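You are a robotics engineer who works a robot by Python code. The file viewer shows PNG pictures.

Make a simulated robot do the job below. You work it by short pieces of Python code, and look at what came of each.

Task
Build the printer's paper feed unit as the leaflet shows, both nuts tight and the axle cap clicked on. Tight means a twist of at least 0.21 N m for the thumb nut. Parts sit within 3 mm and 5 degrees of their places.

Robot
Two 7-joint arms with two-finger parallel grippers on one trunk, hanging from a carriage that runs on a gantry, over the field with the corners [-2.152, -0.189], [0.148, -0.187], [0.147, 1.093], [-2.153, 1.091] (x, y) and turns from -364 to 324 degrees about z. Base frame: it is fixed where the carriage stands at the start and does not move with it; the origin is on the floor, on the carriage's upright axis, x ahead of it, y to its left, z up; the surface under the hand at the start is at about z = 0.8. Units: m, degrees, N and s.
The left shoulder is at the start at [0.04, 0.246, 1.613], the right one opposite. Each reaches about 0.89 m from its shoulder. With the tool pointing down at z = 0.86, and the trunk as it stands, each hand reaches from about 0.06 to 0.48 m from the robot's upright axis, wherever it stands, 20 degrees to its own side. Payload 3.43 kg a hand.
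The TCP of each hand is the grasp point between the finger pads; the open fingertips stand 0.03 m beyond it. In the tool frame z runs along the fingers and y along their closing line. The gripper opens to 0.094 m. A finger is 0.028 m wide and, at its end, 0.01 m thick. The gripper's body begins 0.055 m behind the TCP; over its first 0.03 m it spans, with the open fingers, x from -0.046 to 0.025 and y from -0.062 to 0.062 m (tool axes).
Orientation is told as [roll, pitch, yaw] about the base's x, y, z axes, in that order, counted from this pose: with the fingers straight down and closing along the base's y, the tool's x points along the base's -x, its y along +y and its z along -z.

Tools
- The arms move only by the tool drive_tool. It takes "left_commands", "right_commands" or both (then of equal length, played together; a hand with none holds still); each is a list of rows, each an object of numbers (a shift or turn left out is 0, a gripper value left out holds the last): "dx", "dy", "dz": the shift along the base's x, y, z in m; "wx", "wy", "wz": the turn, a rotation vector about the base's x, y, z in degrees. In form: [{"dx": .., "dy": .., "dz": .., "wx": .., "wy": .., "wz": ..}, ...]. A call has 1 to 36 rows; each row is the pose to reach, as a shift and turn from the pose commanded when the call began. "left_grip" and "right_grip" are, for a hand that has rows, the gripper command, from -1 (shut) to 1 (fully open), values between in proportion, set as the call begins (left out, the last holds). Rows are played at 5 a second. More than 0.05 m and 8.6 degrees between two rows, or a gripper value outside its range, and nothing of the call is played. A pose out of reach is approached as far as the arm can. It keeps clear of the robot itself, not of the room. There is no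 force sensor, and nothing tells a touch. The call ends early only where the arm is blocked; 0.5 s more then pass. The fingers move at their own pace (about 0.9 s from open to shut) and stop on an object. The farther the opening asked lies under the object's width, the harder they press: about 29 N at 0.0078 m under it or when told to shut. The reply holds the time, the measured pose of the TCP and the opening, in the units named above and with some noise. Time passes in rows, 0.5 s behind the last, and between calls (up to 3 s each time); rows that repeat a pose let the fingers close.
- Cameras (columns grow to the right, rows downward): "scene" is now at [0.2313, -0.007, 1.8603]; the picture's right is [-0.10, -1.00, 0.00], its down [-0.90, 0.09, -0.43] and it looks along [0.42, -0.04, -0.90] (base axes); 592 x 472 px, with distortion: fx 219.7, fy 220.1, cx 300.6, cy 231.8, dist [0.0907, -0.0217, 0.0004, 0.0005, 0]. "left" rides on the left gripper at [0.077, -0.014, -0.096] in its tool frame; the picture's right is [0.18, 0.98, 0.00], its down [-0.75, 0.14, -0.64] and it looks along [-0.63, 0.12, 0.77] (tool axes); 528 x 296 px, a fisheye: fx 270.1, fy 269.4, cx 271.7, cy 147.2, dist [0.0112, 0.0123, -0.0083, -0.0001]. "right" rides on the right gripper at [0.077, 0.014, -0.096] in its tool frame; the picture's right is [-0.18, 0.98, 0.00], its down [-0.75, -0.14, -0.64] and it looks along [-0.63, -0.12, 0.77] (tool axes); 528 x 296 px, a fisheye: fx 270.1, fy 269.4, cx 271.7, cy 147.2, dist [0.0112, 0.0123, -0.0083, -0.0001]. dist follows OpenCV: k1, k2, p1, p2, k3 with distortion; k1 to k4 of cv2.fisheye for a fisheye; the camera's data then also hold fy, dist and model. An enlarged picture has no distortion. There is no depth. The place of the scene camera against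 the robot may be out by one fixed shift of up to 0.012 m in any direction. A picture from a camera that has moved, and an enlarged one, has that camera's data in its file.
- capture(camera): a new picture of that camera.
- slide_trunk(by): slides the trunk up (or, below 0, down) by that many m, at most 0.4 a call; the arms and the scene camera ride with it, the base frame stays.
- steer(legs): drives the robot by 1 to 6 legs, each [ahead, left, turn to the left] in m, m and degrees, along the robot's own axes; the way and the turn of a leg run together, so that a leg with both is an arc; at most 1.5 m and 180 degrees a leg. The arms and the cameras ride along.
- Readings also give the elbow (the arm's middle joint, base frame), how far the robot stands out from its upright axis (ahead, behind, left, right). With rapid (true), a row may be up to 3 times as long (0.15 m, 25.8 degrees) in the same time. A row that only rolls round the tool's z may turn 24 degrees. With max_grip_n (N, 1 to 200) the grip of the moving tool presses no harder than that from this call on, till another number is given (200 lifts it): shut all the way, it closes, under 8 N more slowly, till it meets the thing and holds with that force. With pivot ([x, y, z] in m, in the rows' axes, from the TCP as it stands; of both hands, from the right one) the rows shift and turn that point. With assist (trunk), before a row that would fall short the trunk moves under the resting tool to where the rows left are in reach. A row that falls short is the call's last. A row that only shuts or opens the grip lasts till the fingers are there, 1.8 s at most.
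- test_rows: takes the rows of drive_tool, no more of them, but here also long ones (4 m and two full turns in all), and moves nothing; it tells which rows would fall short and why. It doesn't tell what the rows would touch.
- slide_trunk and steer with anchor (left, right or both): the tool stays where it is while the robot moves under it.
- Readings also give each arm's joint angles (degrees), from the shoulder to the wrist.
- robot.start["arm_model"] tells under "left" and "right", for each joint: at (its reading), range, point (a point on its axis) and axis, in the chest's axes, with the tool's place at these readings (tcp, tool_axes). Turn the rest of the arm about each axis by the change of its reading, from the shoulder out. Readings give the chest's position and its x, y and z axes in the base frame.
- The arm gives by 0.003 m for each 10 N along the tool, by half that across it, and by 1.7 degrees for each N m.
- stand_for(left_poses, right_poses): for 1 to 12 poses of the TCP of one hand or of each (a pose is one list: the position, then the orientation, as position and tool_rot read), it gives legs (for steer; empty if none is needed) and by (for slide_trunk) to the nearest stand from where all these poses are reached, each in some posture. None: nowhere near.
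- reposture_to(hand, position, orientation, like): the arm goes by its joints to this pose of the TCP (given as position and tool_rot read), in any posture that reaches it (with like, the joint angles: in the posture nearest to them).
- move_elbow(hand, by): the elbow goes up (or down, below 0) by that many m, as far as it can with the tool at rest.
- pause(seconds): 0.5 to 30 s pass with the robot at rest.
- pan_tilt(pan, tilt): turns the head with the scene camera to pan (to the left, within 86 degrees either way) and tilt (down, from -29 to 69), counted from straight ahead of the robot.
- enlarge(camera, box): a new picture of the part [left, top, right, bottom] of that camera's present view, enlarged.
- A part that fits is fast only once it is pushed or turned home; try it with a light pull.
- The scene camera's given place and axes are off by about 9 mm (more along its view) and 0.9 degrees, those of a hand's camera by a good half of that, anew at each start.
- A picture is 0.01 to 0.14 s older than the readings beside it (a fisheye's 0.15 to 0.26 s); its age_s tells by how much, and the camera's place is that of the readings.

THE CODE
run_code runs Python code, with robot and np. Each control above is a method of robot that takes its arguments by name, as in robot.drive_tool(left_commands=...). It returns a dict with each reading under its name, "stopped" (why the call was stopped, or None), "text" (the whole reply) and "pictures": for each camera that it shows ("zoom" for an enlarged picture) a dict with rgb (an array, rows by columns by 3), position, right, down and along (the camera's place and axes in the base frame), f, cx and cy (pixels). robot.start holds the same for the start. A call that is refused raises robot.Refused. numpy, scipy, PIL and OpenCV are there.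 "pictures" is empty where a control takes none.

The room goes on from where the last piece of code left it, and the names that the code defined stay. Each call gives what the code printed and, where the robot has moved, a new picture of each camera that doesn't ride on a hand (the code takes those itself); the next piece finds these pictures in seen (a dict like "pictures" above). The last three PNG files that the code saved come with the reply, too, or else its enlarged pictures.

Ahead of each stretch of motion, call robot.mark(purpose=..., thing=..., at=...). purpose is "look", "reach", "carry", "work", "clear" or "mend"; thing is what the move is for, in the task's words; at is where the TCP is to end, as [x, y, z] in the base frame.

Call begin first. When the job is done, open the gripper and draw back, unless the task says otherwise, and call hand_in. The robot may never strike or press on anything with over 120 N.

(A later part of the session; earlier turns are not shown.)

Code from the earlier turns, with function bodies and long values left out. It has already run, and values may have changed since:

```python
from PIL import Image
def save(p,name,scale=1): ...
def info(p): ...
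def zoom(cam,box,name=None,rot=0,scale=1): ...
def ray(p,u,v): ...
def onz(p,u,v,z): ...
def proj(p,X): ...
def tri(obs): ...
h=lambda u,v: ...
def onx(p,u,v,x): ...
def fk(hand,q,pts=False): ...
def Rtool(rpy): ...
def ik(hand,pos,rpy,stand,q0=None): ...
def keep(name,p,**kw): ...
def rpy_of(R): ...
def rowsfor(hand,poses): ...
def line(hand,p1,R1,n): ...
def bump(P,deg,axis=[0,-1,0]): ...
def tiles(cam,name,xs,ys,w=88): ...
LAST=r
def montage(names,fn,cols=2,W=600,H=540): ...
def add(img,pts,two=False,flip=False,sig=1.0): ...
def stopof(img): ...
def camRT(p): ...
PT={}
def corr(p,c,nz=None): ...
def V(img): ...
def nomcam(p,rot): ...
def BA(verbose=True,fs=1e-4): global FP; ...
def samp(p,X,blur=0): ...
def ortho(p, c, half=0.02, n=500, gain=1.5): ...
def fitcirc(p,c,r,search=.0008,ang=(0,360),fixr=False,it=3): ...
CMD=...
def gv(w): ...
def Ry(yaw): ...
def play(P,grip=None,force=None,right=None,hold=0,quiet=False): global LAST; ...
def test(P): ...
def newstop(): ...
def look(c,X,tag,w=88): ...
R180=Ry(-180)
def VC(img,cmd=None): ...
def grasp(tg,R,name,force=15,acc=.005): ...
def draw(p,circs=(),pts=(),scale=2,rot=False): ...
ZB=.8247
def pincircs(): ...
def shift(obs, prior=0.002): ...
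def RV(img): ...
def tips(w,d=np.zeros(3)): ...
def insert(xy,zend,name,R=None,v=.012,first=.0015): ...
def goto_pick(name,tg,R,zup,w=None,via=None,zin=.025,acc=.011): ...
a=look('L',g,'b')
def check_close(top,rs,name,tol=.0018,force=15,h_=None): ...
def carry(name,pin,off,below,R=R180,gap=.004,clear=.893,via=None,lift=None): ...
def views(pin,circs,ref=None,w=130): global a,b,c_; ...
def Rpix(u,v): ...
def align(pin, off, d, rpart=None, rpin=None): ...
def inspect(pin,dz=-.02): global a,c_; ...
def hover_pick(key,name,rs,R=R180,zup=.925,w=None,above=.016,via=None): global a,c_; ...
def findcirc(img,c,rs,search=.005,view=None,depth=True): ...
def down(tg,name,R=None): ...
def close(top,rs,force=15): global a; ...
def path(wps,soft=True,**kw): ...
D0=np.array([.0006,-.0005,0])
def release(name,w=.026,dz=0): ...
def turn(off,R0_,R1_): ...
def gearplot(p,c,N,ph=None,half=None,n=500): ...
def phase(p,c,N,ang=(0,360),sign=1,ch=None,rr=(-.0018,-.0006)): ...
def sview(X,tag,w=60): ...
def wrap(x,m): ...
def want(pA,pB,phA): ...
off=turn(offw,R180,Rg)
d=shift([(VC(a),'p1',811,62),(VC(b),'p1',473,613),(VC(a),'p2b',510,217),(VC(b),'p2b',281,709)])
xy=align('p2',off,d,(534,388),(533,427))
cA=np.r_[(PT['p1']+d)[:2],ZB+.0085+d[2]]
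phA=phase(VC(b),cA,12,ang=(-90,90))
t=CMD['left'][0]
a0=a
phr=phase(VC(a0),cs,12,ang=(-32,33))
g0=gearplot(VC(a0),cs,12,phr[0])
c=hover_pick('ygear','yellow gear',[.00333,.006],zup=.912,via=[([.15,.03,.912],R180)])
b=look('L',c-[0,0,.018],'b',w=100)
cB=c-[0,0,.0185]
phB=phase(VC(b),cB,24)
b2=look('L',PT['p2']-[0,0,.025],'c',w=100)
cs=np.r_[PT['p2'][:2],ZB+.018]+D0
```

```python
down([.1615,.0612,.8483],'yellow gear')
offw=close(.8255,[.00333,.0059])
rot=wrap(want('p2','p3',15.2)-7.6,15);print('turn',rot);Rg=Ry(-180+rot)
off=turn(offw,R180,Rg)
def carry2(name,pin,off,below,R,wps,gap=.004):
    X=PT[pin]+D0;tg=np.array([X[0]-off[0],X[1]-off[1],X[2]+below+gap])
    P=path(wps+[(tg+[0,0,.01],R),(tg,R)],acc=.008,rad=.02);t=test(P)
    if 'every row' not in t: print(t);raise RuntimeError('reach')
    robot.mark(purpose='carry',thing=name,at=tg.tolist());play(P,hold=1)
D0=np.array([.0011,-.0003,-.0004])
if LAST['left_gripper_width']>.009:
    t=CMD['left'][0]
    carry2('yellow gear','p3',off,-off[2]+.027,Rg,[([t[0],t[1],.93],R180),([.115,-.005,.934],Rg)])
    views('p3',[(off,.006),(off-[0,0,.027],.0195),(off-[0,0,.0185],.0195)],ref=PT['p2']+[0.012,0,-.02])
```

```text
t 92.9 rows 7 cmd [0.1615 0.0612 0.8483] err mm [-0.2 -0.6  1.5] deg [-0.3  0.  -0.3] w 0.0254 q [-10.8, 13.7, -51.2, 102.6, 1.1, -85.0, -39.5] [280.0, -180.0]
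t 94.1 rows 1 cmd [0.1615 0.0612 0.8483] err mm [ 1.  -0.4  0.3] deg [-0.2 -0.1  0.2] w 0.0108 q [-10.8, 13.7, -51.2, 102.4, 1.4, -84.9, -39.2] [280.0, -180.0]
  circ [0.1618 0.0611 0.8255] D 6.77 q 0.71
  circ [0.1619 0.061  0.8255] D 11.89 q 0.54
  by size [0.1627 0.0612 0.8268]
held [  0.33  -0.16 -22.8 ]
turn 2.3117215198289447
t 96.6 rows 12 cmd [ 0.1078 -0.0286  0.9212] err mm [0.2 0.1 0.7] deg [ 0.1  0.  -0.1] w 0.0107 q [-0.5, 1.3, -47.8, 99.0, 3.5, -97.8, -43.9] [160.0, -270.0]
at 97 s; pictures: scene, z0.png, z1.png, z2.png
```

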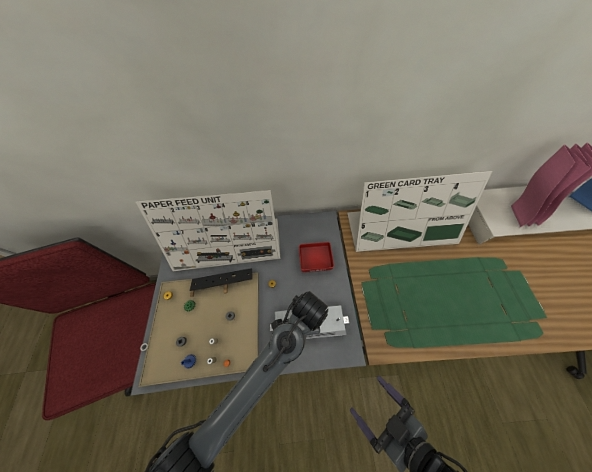

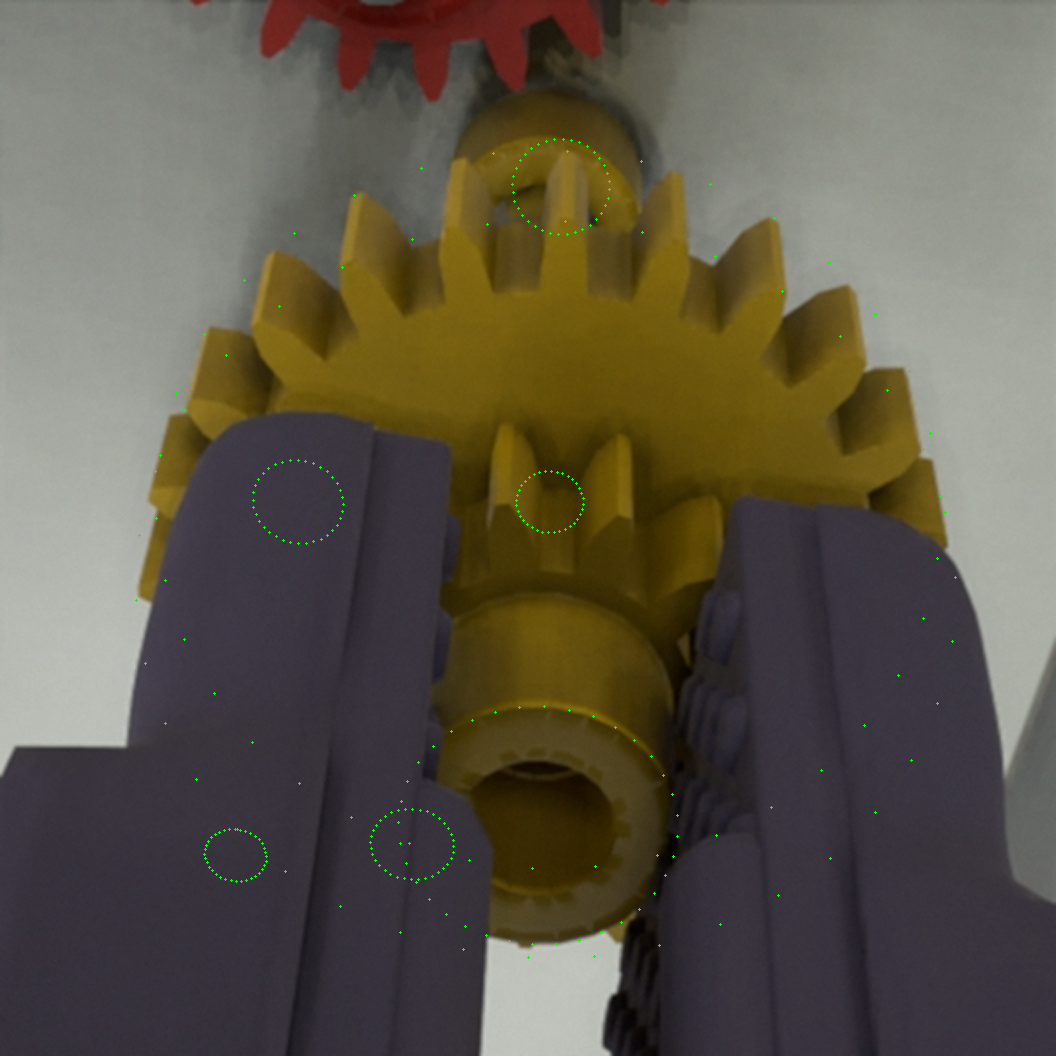

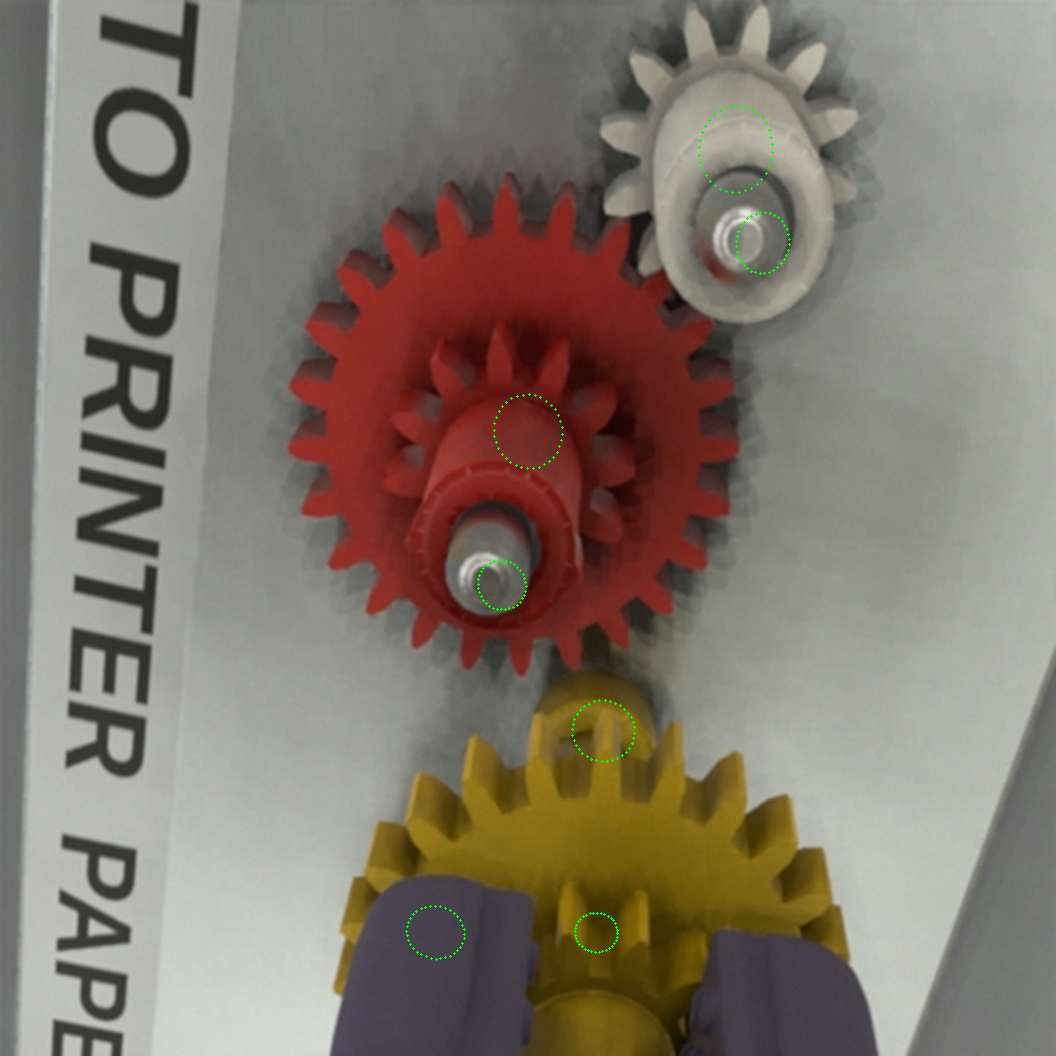

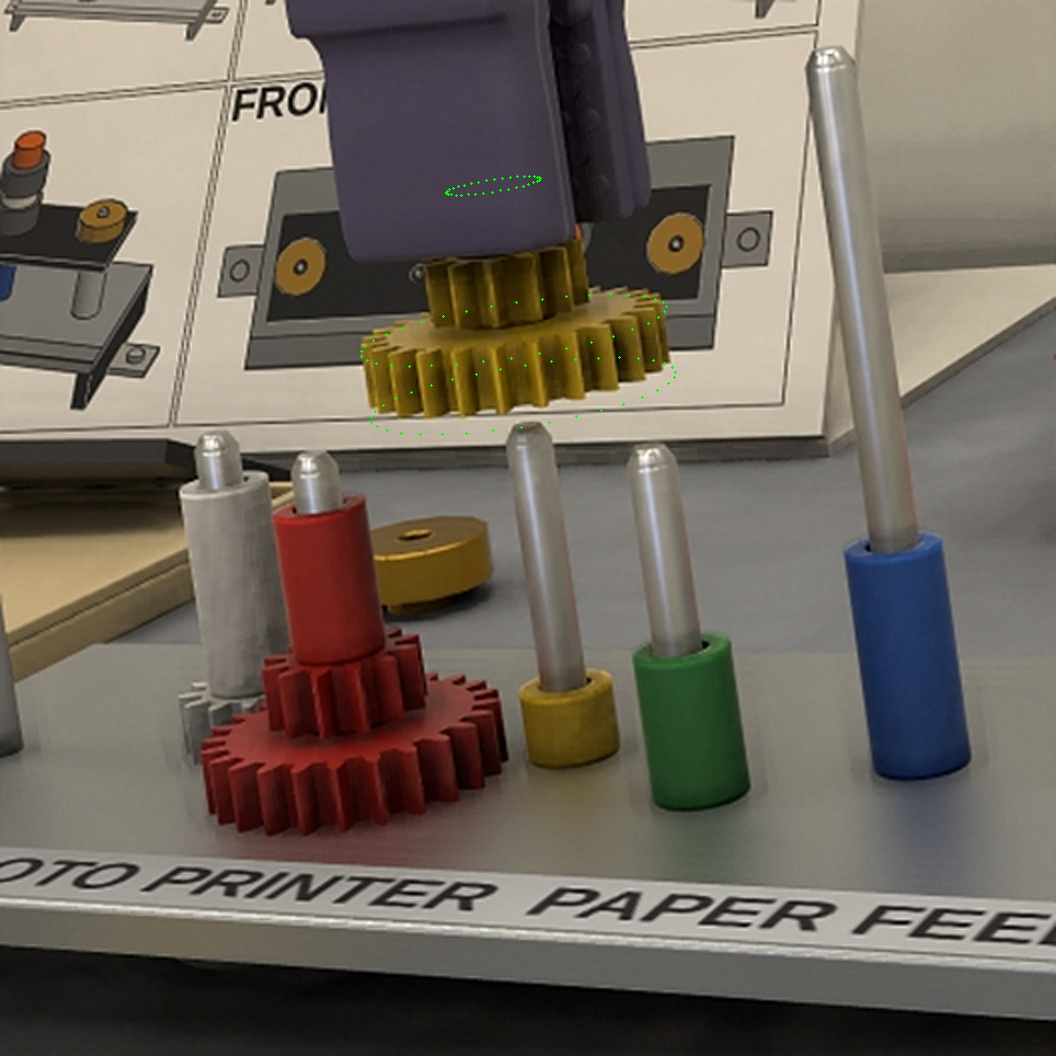

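```python
d=shift([(VC(b),'p1',744,241),(VC(b),'p2',491,580)])
xy=align('p3',off,d,(518.5,379),(528,425))
t=CMD['left'][0]
def phasefit(p,c,N,ang=(0,360),rng=.0006,**kw):
    best=None
    for dx in np.linspace(-rng,rng,7):
        for dy in np.linspace(-rng,rng,7):
            ph=phase(p,np.array(c)+[dx,dy,0],N,ang,**kw)
            if best is None or ph[1]>best[1]: best=(ph[0],ph[1],np.array(c)+[dx,dy,0])
    return best
cA=np.r_[(PT['p2']+d)[:2],ZB+.0178+d[2]];phA=phase(VC(b),cA,12,ang=(-105,105));cB=t+off-[0,0,.0182];phB=phase(VC(a),cB,24,ang=(-52,53));print(phA,phB,want('p2','p3',phA[0]))
montage([gearplot(VC(b),cA,12,phA[0]),gearplot(VC(a),cB,24,phB[0])],'z0.png')
```

```text
shift mm [ 0.68  0.62 -2.27] res [ 0.8  0.2 -0.8 -0.1]
left view: move [-0.42  0.92]
side view: lateral -0.35 (left view says 0.14 ) gap 6.03 pin seen off [-0.02 -0.01 -0.02] bottom below TCP 49.6
both: move [-1.    0.92]
(16.43272104581903, 0.3685013724928193) (10.110392193753729, 0.5352047071892816) 9.295360996919428
at 97 s; pictures: z0.png
```

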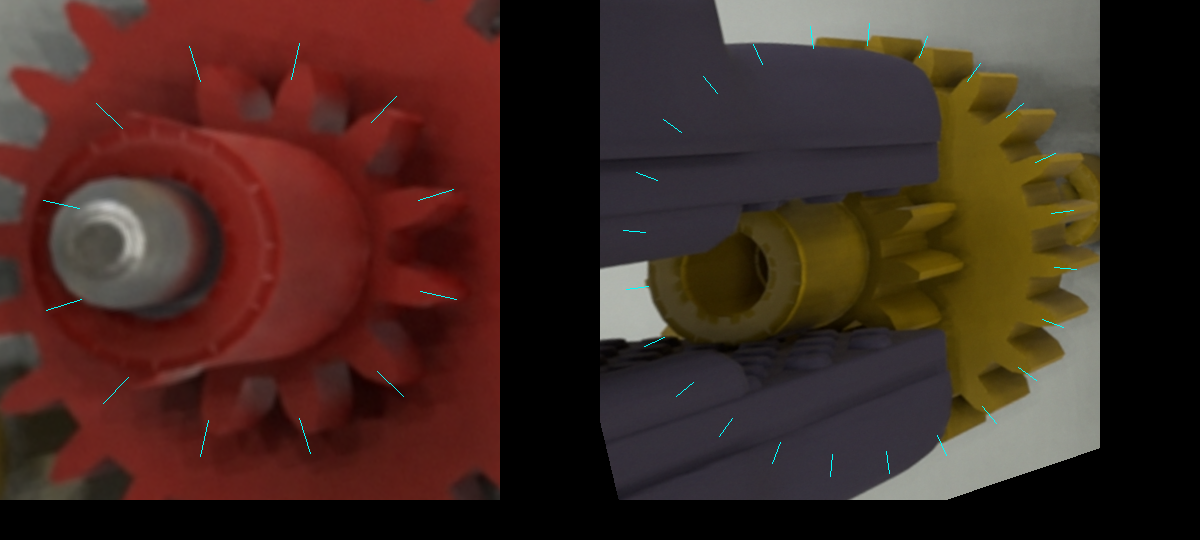

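```python
t=CMD['left'][0];xy=t[:2]+(xy-t[:2])*.8
insert(xy,.8837,'yellow gear',R=Ry(-180+rot-.4),v=.009)
inspect('p3',-.015)
```

```text
t 99.0 rows 10 cmd [ 0.107  -0.0278  0.8837] err mm [0.7 0.5 0.2] deg [0.1 0.  0.4] w 0.0107 q [-0.7, 1.0, -47.6, 93.1, 3.1, -91.8, -43.8] [200.0, -280.0]
at 99 s; pictures: scene, z0.png
```

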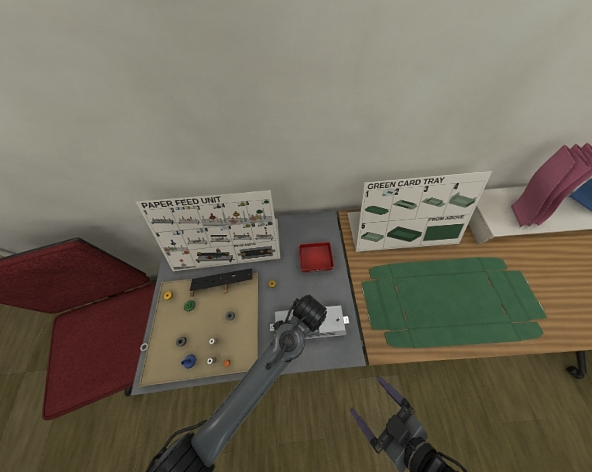

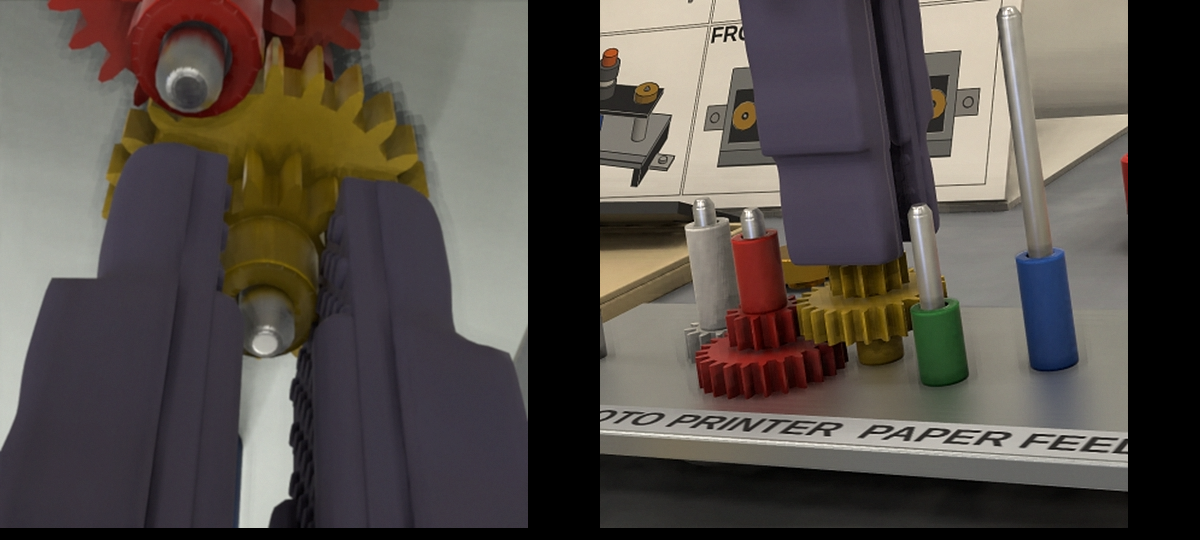

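```python
release('yellow gear')
# phases of the green gear from the stored start views
for im in ['S0e','S1a']:
    p=V(im);print(phase(p,PT['green']-[0,0,.001],12),phase(p,PT['green']-[0,0,.01],24))
montage([gearplot(V('S0e'),PT['green']-[0,0,.001],12,phase(V('S0e'),PT['green']-[0,0,.001],12)[0]),gearplot(V('L0b'),PT['green']-[0,0,.001],12,phase(V('L0b'),PT['green']-[0,0,.001],12)[0])],'z1.png')
c=hover_pick('green','green gear',[.00333],zup=.925,w=.032,via=[([.30,-.06,.925],R180)])
b=look('L',c-[0,0,.008],'b',w=110);n,sv=sview(PT['p3']-[0,0,.015],'a',60)
Image.fromarray(draw(VC(b),[(c,.00333),(c,.006),(c-[0,0,.001],.0105),(c-[0,0,.0095],.0195)])).save('z2.png')
```

```text
(6.391404505053043, 0.5432290789653937) (3.7455036335373806, 0.4469746466146017)
(6.5347956632043465, 0.5628730415600905) (4.5049964187098785, 0.3179141503221562)
t 103.7 rows 19 cmd [ 0.5264 -0.1235  0.8703] err mm [0.5 1.6 0.6] deg [-0.1  0.1  0. ] w 0.0315 q [-0.6, -0.4, 22.4, 90.4, -7.5, -89.6, -105.3] [140.0, -360.0]
  circ [ 0.5259 -0.1246  0.8243] D 6.91 q 0.57
  by size [ 0.5285 -0.1242  0.8291]
moved mm [-0.5 -1.1  0. ]
at 104 s; pictures: scene, z1.png, z0.png, z2.png
```

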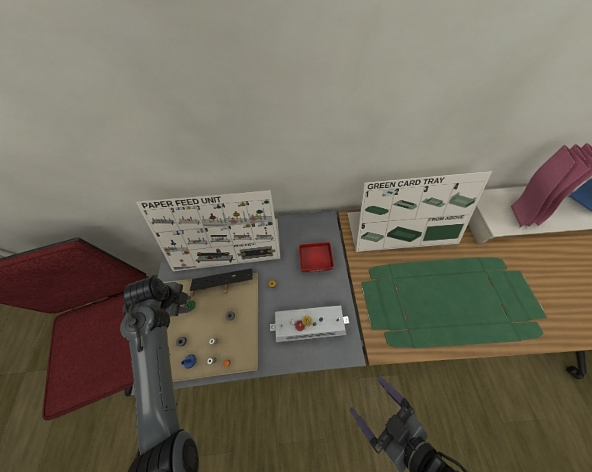

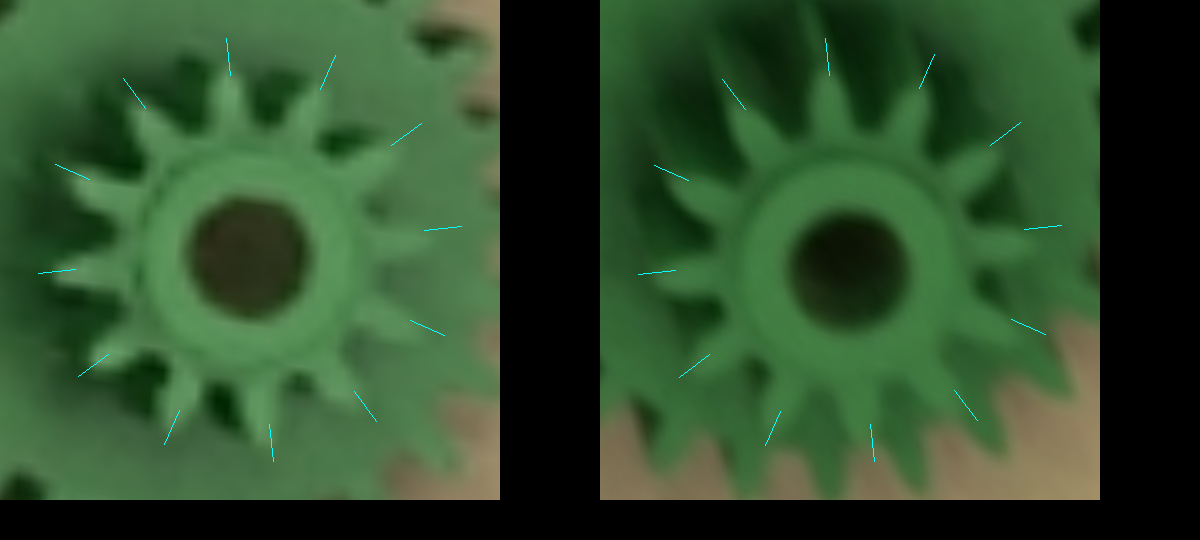

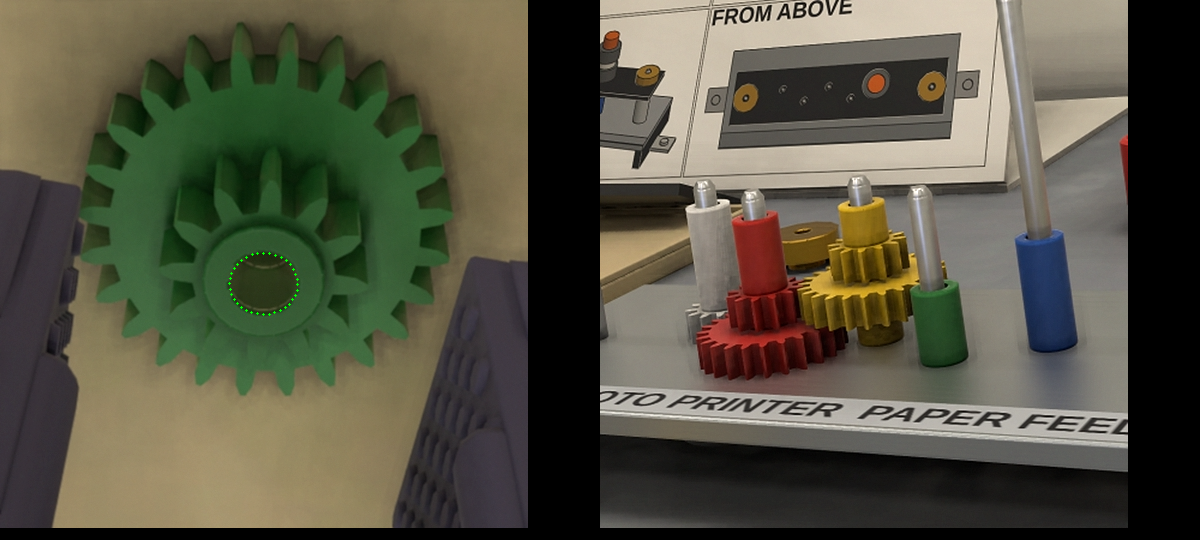

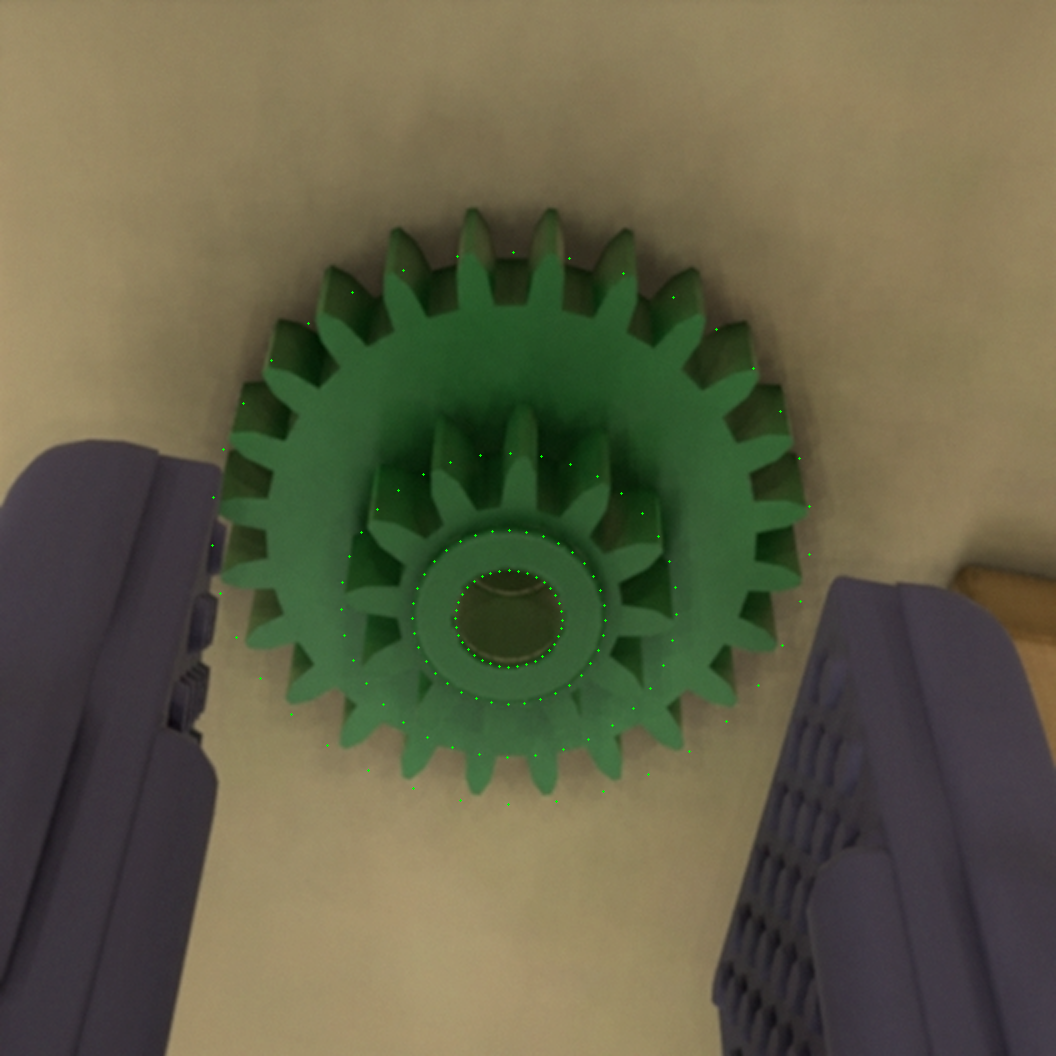

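```python
c=findcirc(b,c,[.00333,.0059],.001)
pg12=phasefit(VC(b),c-[0,0,.0015],12);pg24=phasefit(VC(b),c-[0,0,.0102],24);py=phasefit(sv,np.r_[PT['p3'][:2],ZB+.0255],12,rng=.0012);print(pg12,pg24,py)
montage([gearplot(VC(b),pg12[2],12,pg12[0]),gearplot(VC(b),pg24[2],24,pg24[0]),gearplot(sv,py[2],12,py[0])],'z0.png')
```

```text
circ [ 0.5259 -0.1246  0.8243] D 6.91 q 0.74
  circ [ 0.526  -0.1246  0.8243] D 11.59 q 0.96
  by size [ 0.5257 -0.1246  0.8236]
(5.513327048979117, 0.5055550673947896, array([ 0.5258, -0.1246,  0.8228])) (6.0347441157945925, 0.42703427036362424, array([ 0.5266, -0.1252,  0.8141])) (21.405250101818165, 0.6034444194641667, array([ 0.107 , -0.0288,  0.8502]))
at 104 s; pictures: z0.png
```

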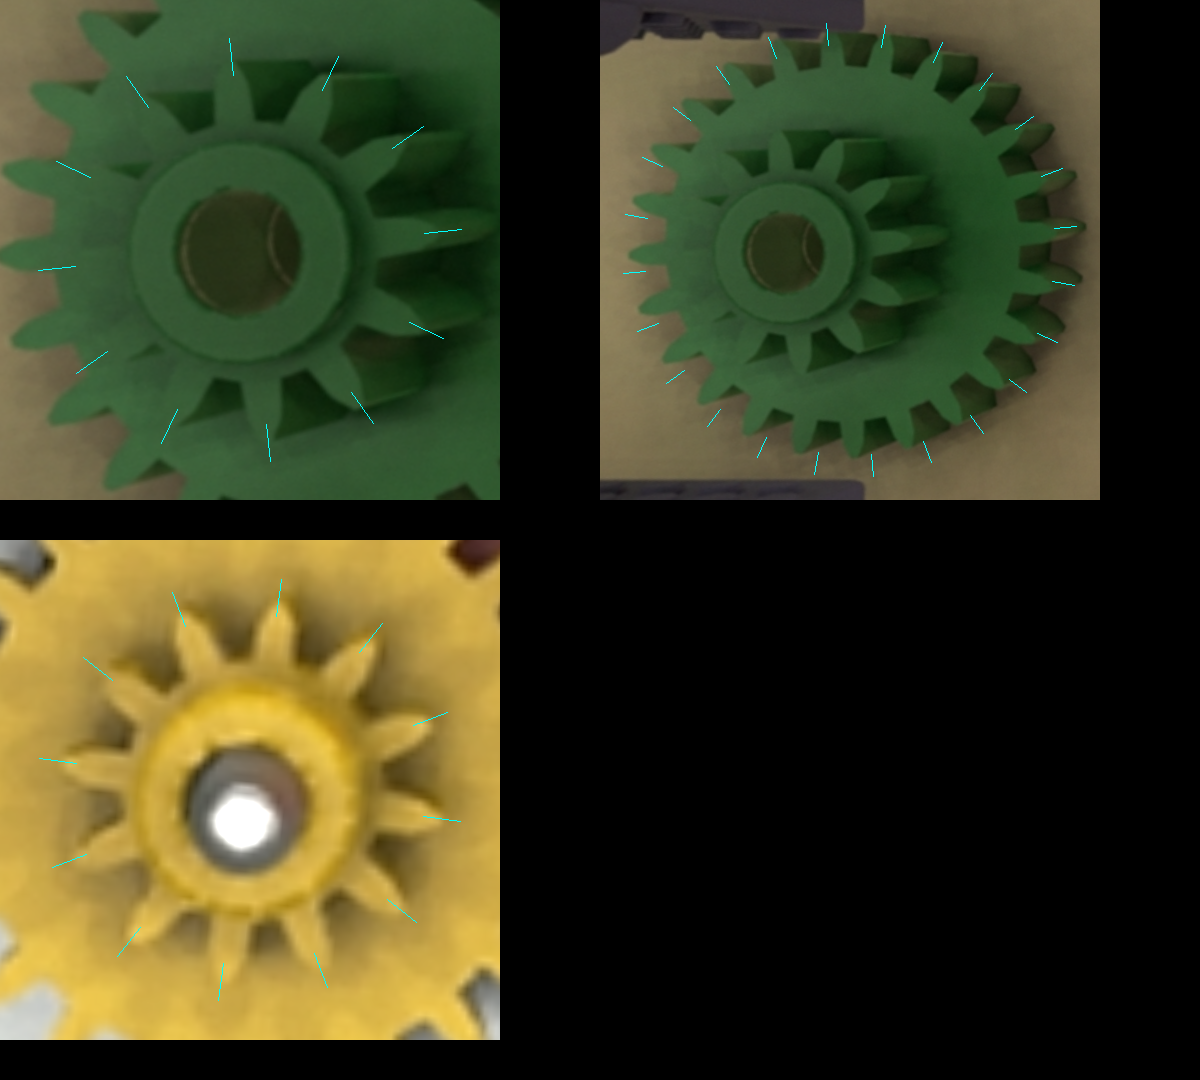

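```python
Rp=Ry(-189.2)
down([.5258,-.1245,.8452],'green gear',R=Rp)
offw=close(.8238,[.00345,.0058])
rot=wrap(want('p3','p4',21.4)-3.7-9.2,15);print('yaw',-180+rot);Rg=Ry(-180+rot)
off=turn(offw,Rp,Rg)
if LAST['left_gripper_width']>.017:
    carry('green gear','p4',off,-off[2]+.018,R=Rg)
    views('p4',[(off,.006),(off-[0,0,.018],.0195),(off-[0,0,.0102],.0195)],ref=PT['p3']+[0.012,0,-.02])
```

```text
t 105.5 rows 8 cmd [ 0.5258 -0.1245  0.8452] err mm [1.2 0.1 0.1] deg [ 0.   0.  -0.1] w 0.0316 q [-0.1, 0.9, 22.2, 85.3, -12.0, -85.5, -110.0] [160.0, -200.0]
t 106.6 rows 1 cmd [ 0.5258 -0.1245  0.8452] err mm [1.2 0.  0.3] deg [ 0.   0.  -0.1] w 0.019 q [0.0, 0.9, 22.1, 85.3, -12.0, -85.6, -109.9] [160.0, -200.0]
  circ [ 0.5257 -0.1245  0.8238] D 6.63 q 0.56
  circ [ 0.5254 -0.1245  0.8238] D 11.53 q 0.89
  by size [ 0.5245 -0.1245  0.8224]
held [ -0.38   0.   -21.4 ]
yaw -175.83804753151443
t 110.9 rows 21 cmd [ 0.0838 -0.0163  0.9108] err mm [ 0.4 -0.7  2.1] deg [-0.1 -0.1 -0.3] w 0.019 q [0.7, 0.0, -51.7, 95.5, 4.8, -96.1, -39.7] [160.0, -270.0]
at 111 s; pictures: scene, z0.png, z1.png, z2.png
```

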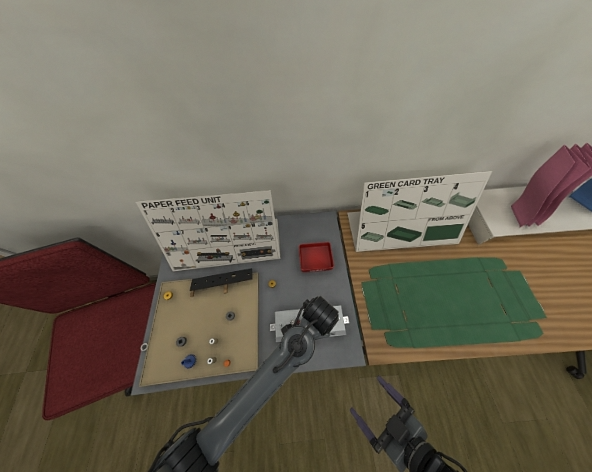

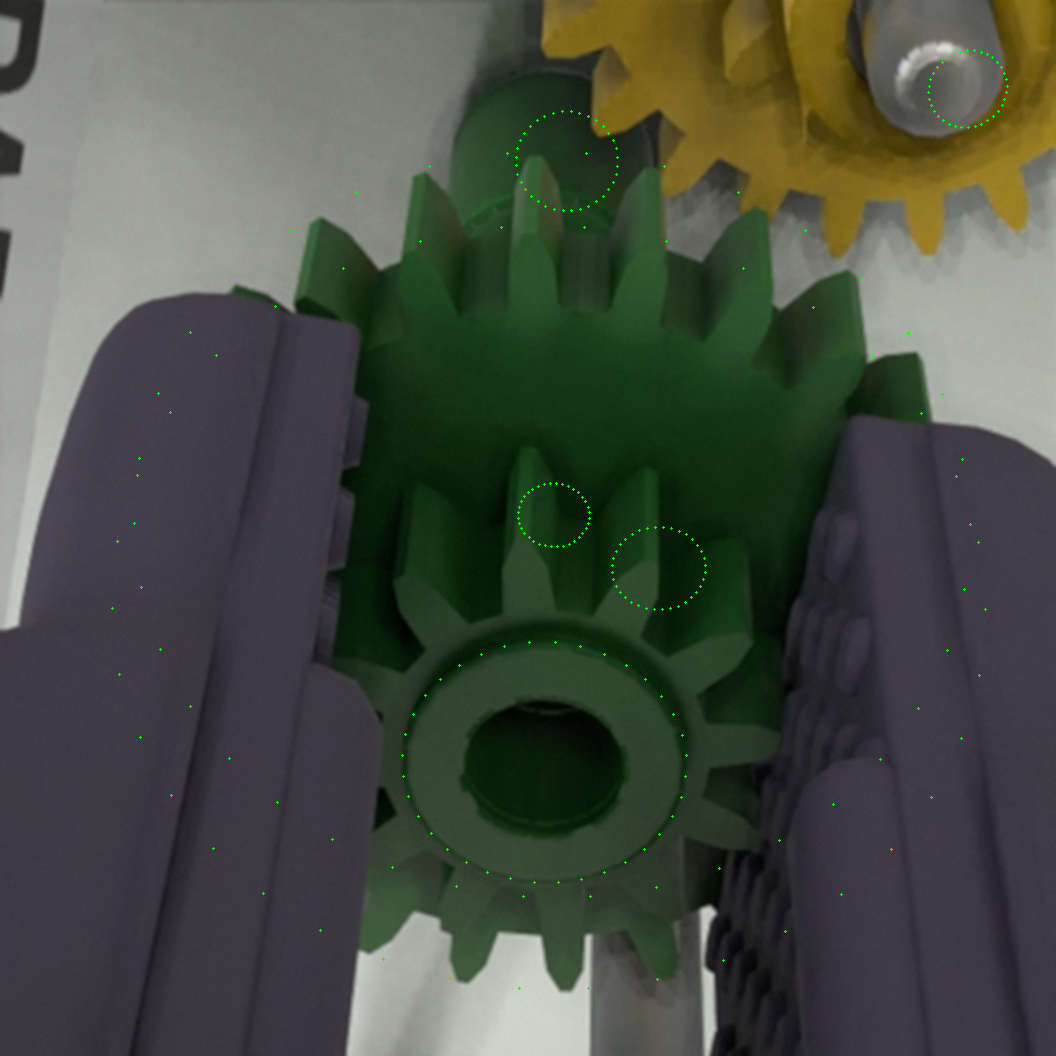

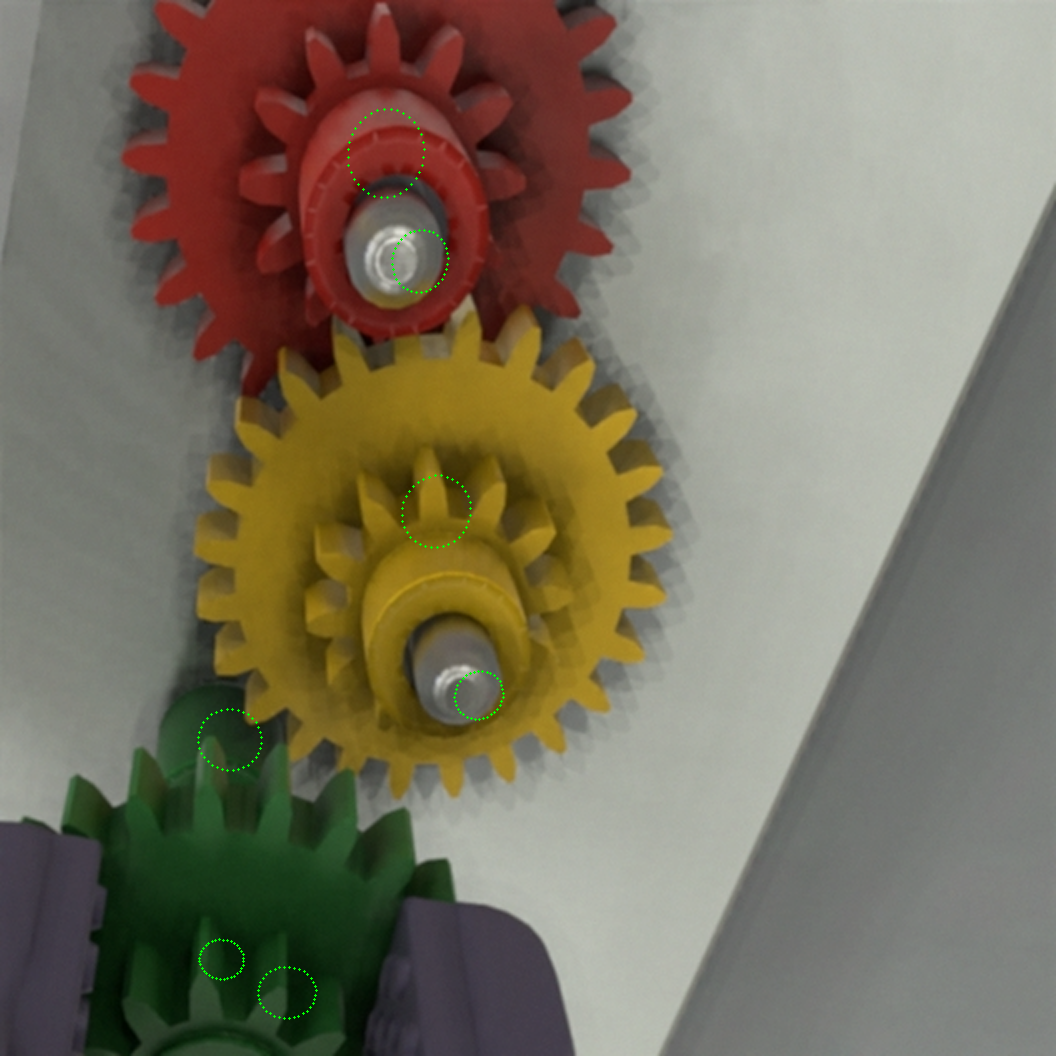

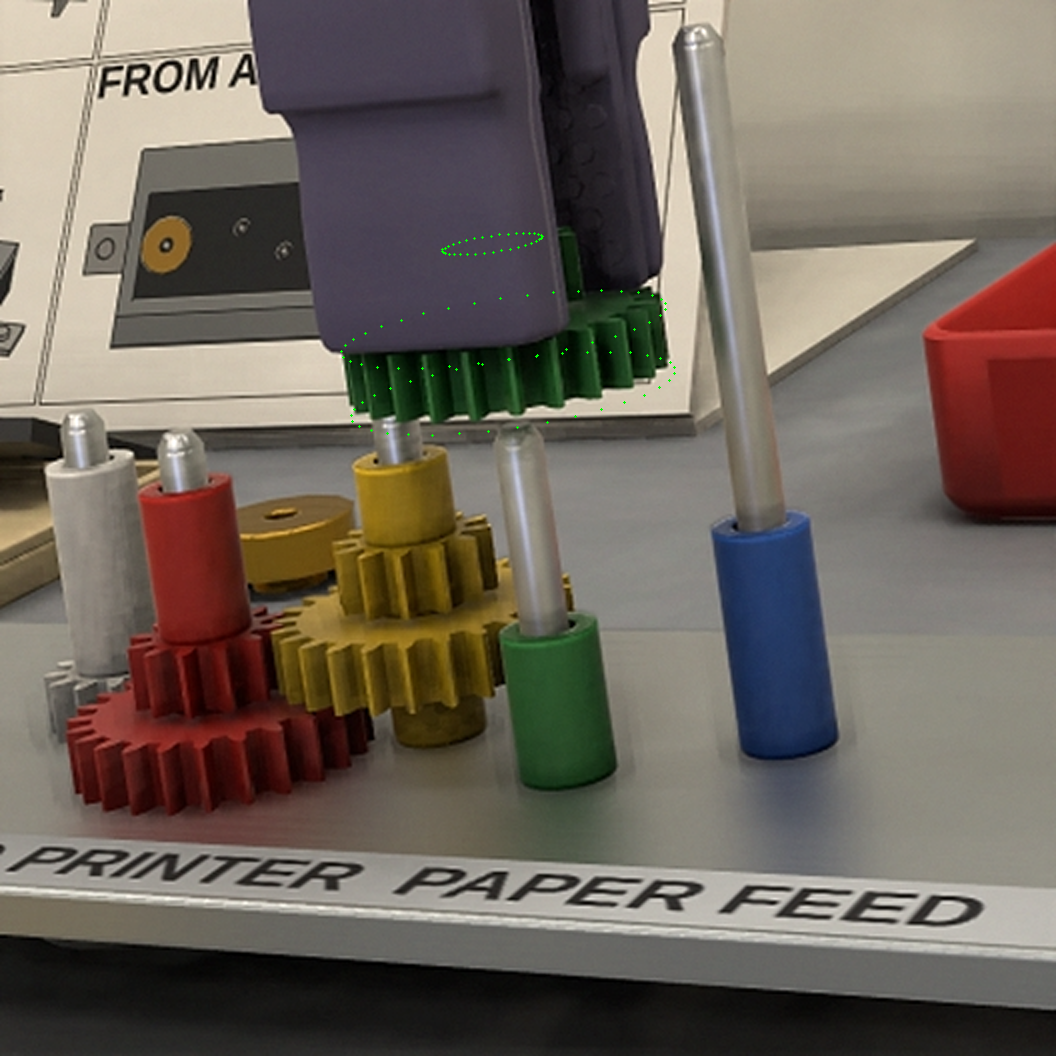

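```python
d=shift([(VC(b),'p2',397,258),(VC(b),'p3',461,692),(VC(a),'p3',940,87)])
xy=align('p4',off,d,(510,383),(518,428))
t=CMD['left'][0]
cA=np.r_[(PT['p3']+d)[:2],ZB+.0258+d[2]];phA=phase(VC(b),cA,12,ang=(-105,105));cB=t+off-[0,0,.0102];phB=phase(VC(a),cB,24,ang=(-30,45));print(phA,phB,want('p3','p4',phA[0]))
montage([gearplot(VC(b),cA,12,phA[0]),gearplot(VC(a),cB,24,phB[0])],'z0.png')
```

```text
shift mm [ 0.98  1.01 -0.13] res [ 1.1 -0.1 -0.2  0.7 -0.7 -0.3]
left view: move [-0.12  1.31]
side view: lateral -0.19 (left view says 0.56 ) gap 5.53 pin seen off [ 0.01  0.01 -0.49] bottom below TCP 37.6
both: move [-0.98  1.31]
(23.355335069762518, 0.521040880848147) (1.7959971548130413, 0.5824608852058231) 1.0842849336042946
at 111 s; pictures: z0.png
```

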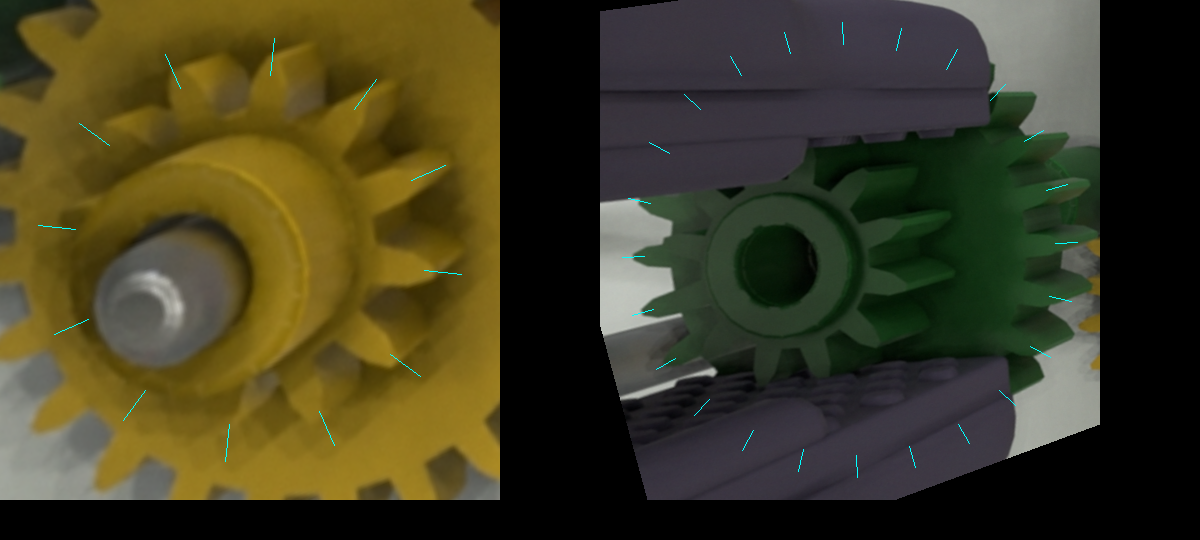

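```python
xy=t[:2]+[-.0008,.0011]
insert(xy,.8822,'green gear',v=.008)
inspect('p4',-.015)
```

```text
t 112.8 rows 8 cmd [ 0.083  -0.0152  0.8822] err mm [-0.9  0.6  0.9] deg [-0.1 -0.1 -0.4] w 0.019 q [0.5, -0.3, -51.6, 90.9, 4.5, -91.6, -39.5] [210.0, -150.0]
at 113 s; pictures: scene, z0.png
```

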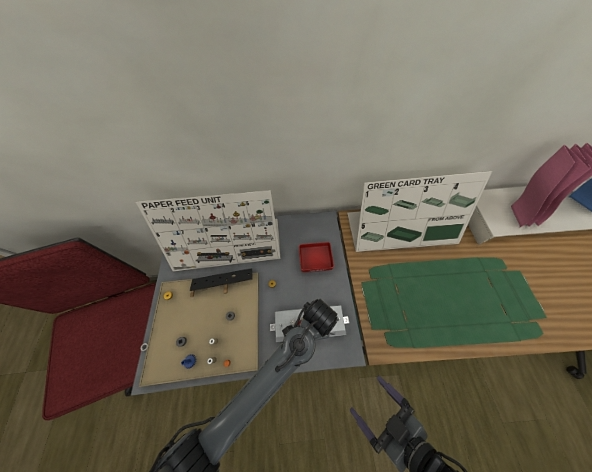

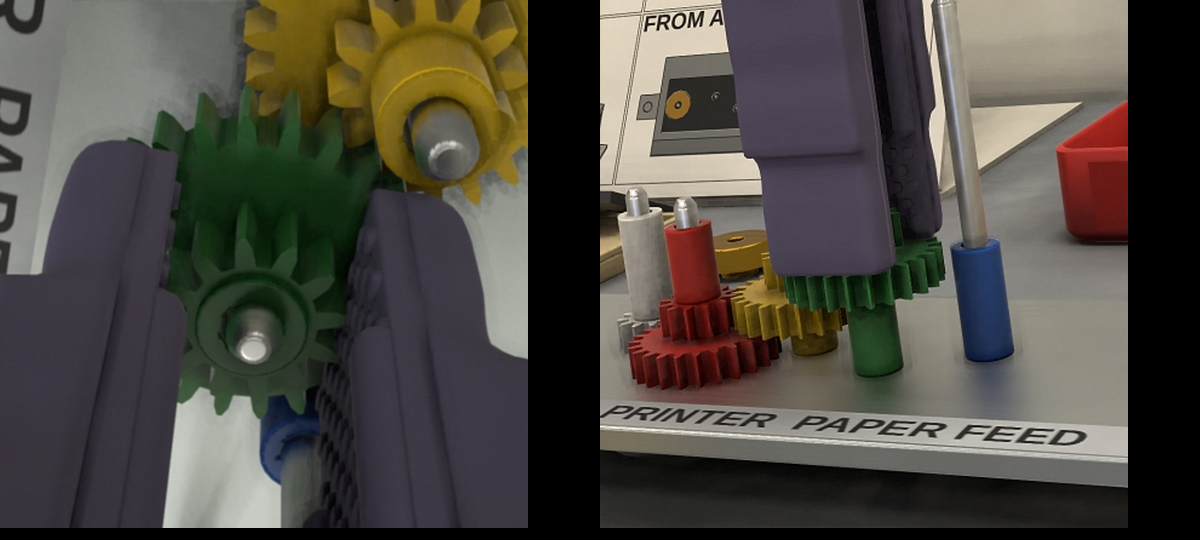

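```python
release('green gear',w=.028)
Rp=Ry(-148.2)
goto_pick('blue gear',np.r_[PT['blue'][:2],PT['blue'][2]+.03+.012],Rp,.928,w=.026,via=[([.30,.02,.928],Ry(-168))])
s=newstop();a=look('L',PT['blue']-[0,0,.015],'a',w=120);n,sv=sview(PT['p4']-[0,0,.015],'a',60);c_=look('R',PT['p3']-[0,0,.02],'a')
pgs=phasefit(sv,np.r_[PT['p4'][:2],ZB+.0345],12,rng=.0012);print(pgs)
montage([ortho(VC(a),PT['blue'],.0125),ortho(VC(a),PT['blue']-[0,0,.0442],.0225),gearplot(sv,pgs[2],12,pgs[0]),draw(RV(c_),rot=True,scale=1)],'z0.png')
```

```text
t 117.3 rows 18 cmd [0.4994 0.0491 0.9005] err mm [0.3 1.  2.4] deg [-0.2  0.2 -0.4] w 0.0251 q [-26.8, -12.7, 22.9, 119.5, 14.3, -90.0, -99.3] [0.0, -310.0]
(19.442302594487057, 0.6002980767781916, array([ 0.0824, -0.0169,  0.8592]))
at 117 s; pictures: scene, z0.png
```

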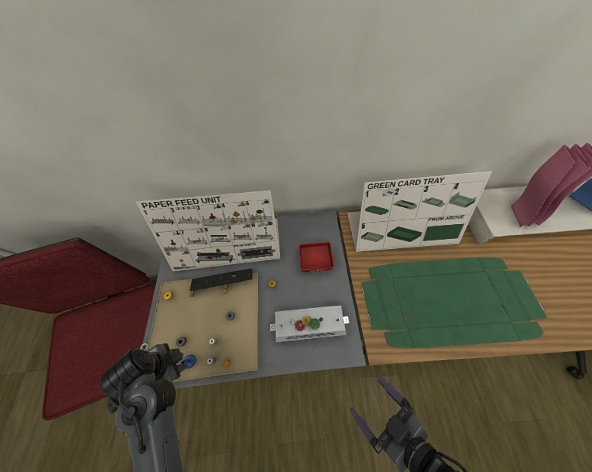

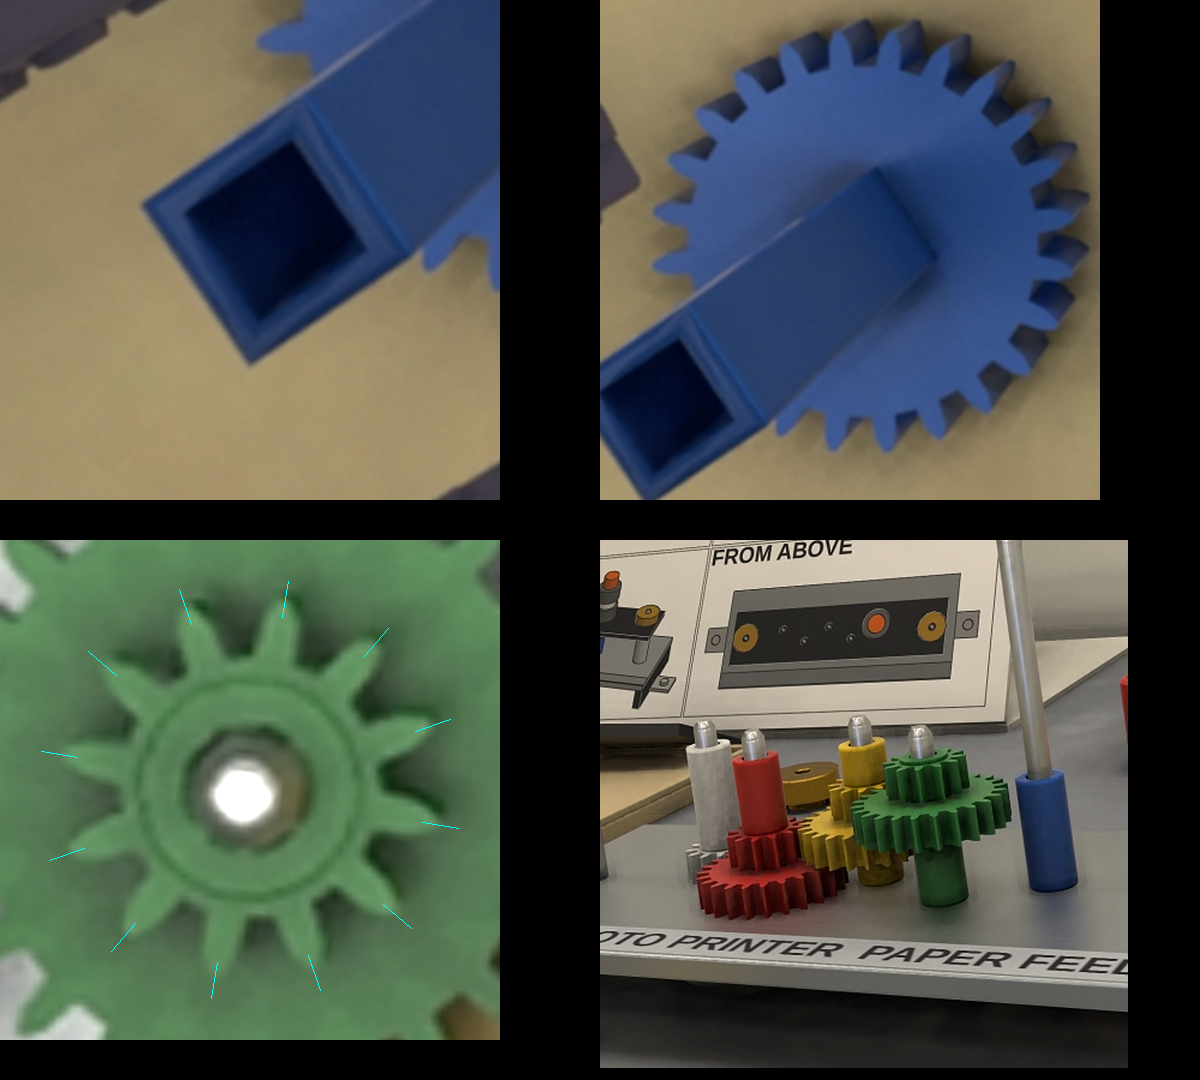

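```python
Rp=Ry(-146.1)
down([.4996,.0494,.8605],'blue gear',R=Rp)
play([CMD['left']],grip=-1,force=15)
s=newstop();t=CMD['left'][0];a=look('L',t-[0,0,.025],'a',w=130)
montage([ortho(VC(a),t-[0,0,.002],.0125),ortho(VC(a),t-[0,0,.0462],.0225)],'z0.png');print(t)
```

```text
t 119.2 rows 9 cmd [0.4996 0.0494 0.8605] err mm [-0.6  0.2 13.3] deg [ 0.1  0.3 -0.1] w 0.0251 q [-23.7, -11.8, 18.9, 113.0, 39.8, -86.1, -118.3] [0.0, -330.0]
time: 119.2
left_position: [0.499, 0.0496, 0.8738]
left_tool_rot: [-0.2, -0.2, -146.2]
left_gripper_width: 0.0251
left_joint angles: [-23.7, -11.8, 18.9, 113.0, 39.8, -86.1, -118.3]
left_elbow: [0.3302, 0.3474, 1.1139]
left hand out of reach, approached as far as the arm can: row 5 (row 5: the arm would meet the robot's body; short by 0.006 m and 0.0 degrees)
right_position: [-0.0404, 0.1875, 0.9419]
right_tool_rot: [0.2, -46.9, -55.7]
right_gripper_width: 0.0941
right_joint angles: [-57.1, 54.6, -43.6, 126.5, 32.3, -6.2, 6.1]
right_elbow: [-0.3701, 0.3994, 1.297]
left joints allow a turn about the tool's z of: [0.0, -330.0]
trunk travel left (down, up): [-0.587, 0.194]
robot x, y, heading: [0.1425, 0.2761, -89.5]
stands out: [0.285, 0.201, 0.44, 0.591]
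chest position: [0.1396, 0.2767, 1.4342]
chest axes: [[0.0085, -1.0, 0.0], [1.0, 0.0085, 0.0], [0.0, 0.0, 1.0]]
head pan, tilt: [-5.6, 64.8]
t 120.5 rows 1 cmd [0.4996 0.0494 0.8605] err mm [-0.8  0.3 13.3] deg [ 0.   0.1 -0.1] w 0.0089 q [-23.8, -11.7, 18.7, 113.1, 39.8, -86.0, -118.2] [0.0, -330.0]
[0.4996 0.0494 0.8605]
at 120 s; pictures: scene, z0.png
```

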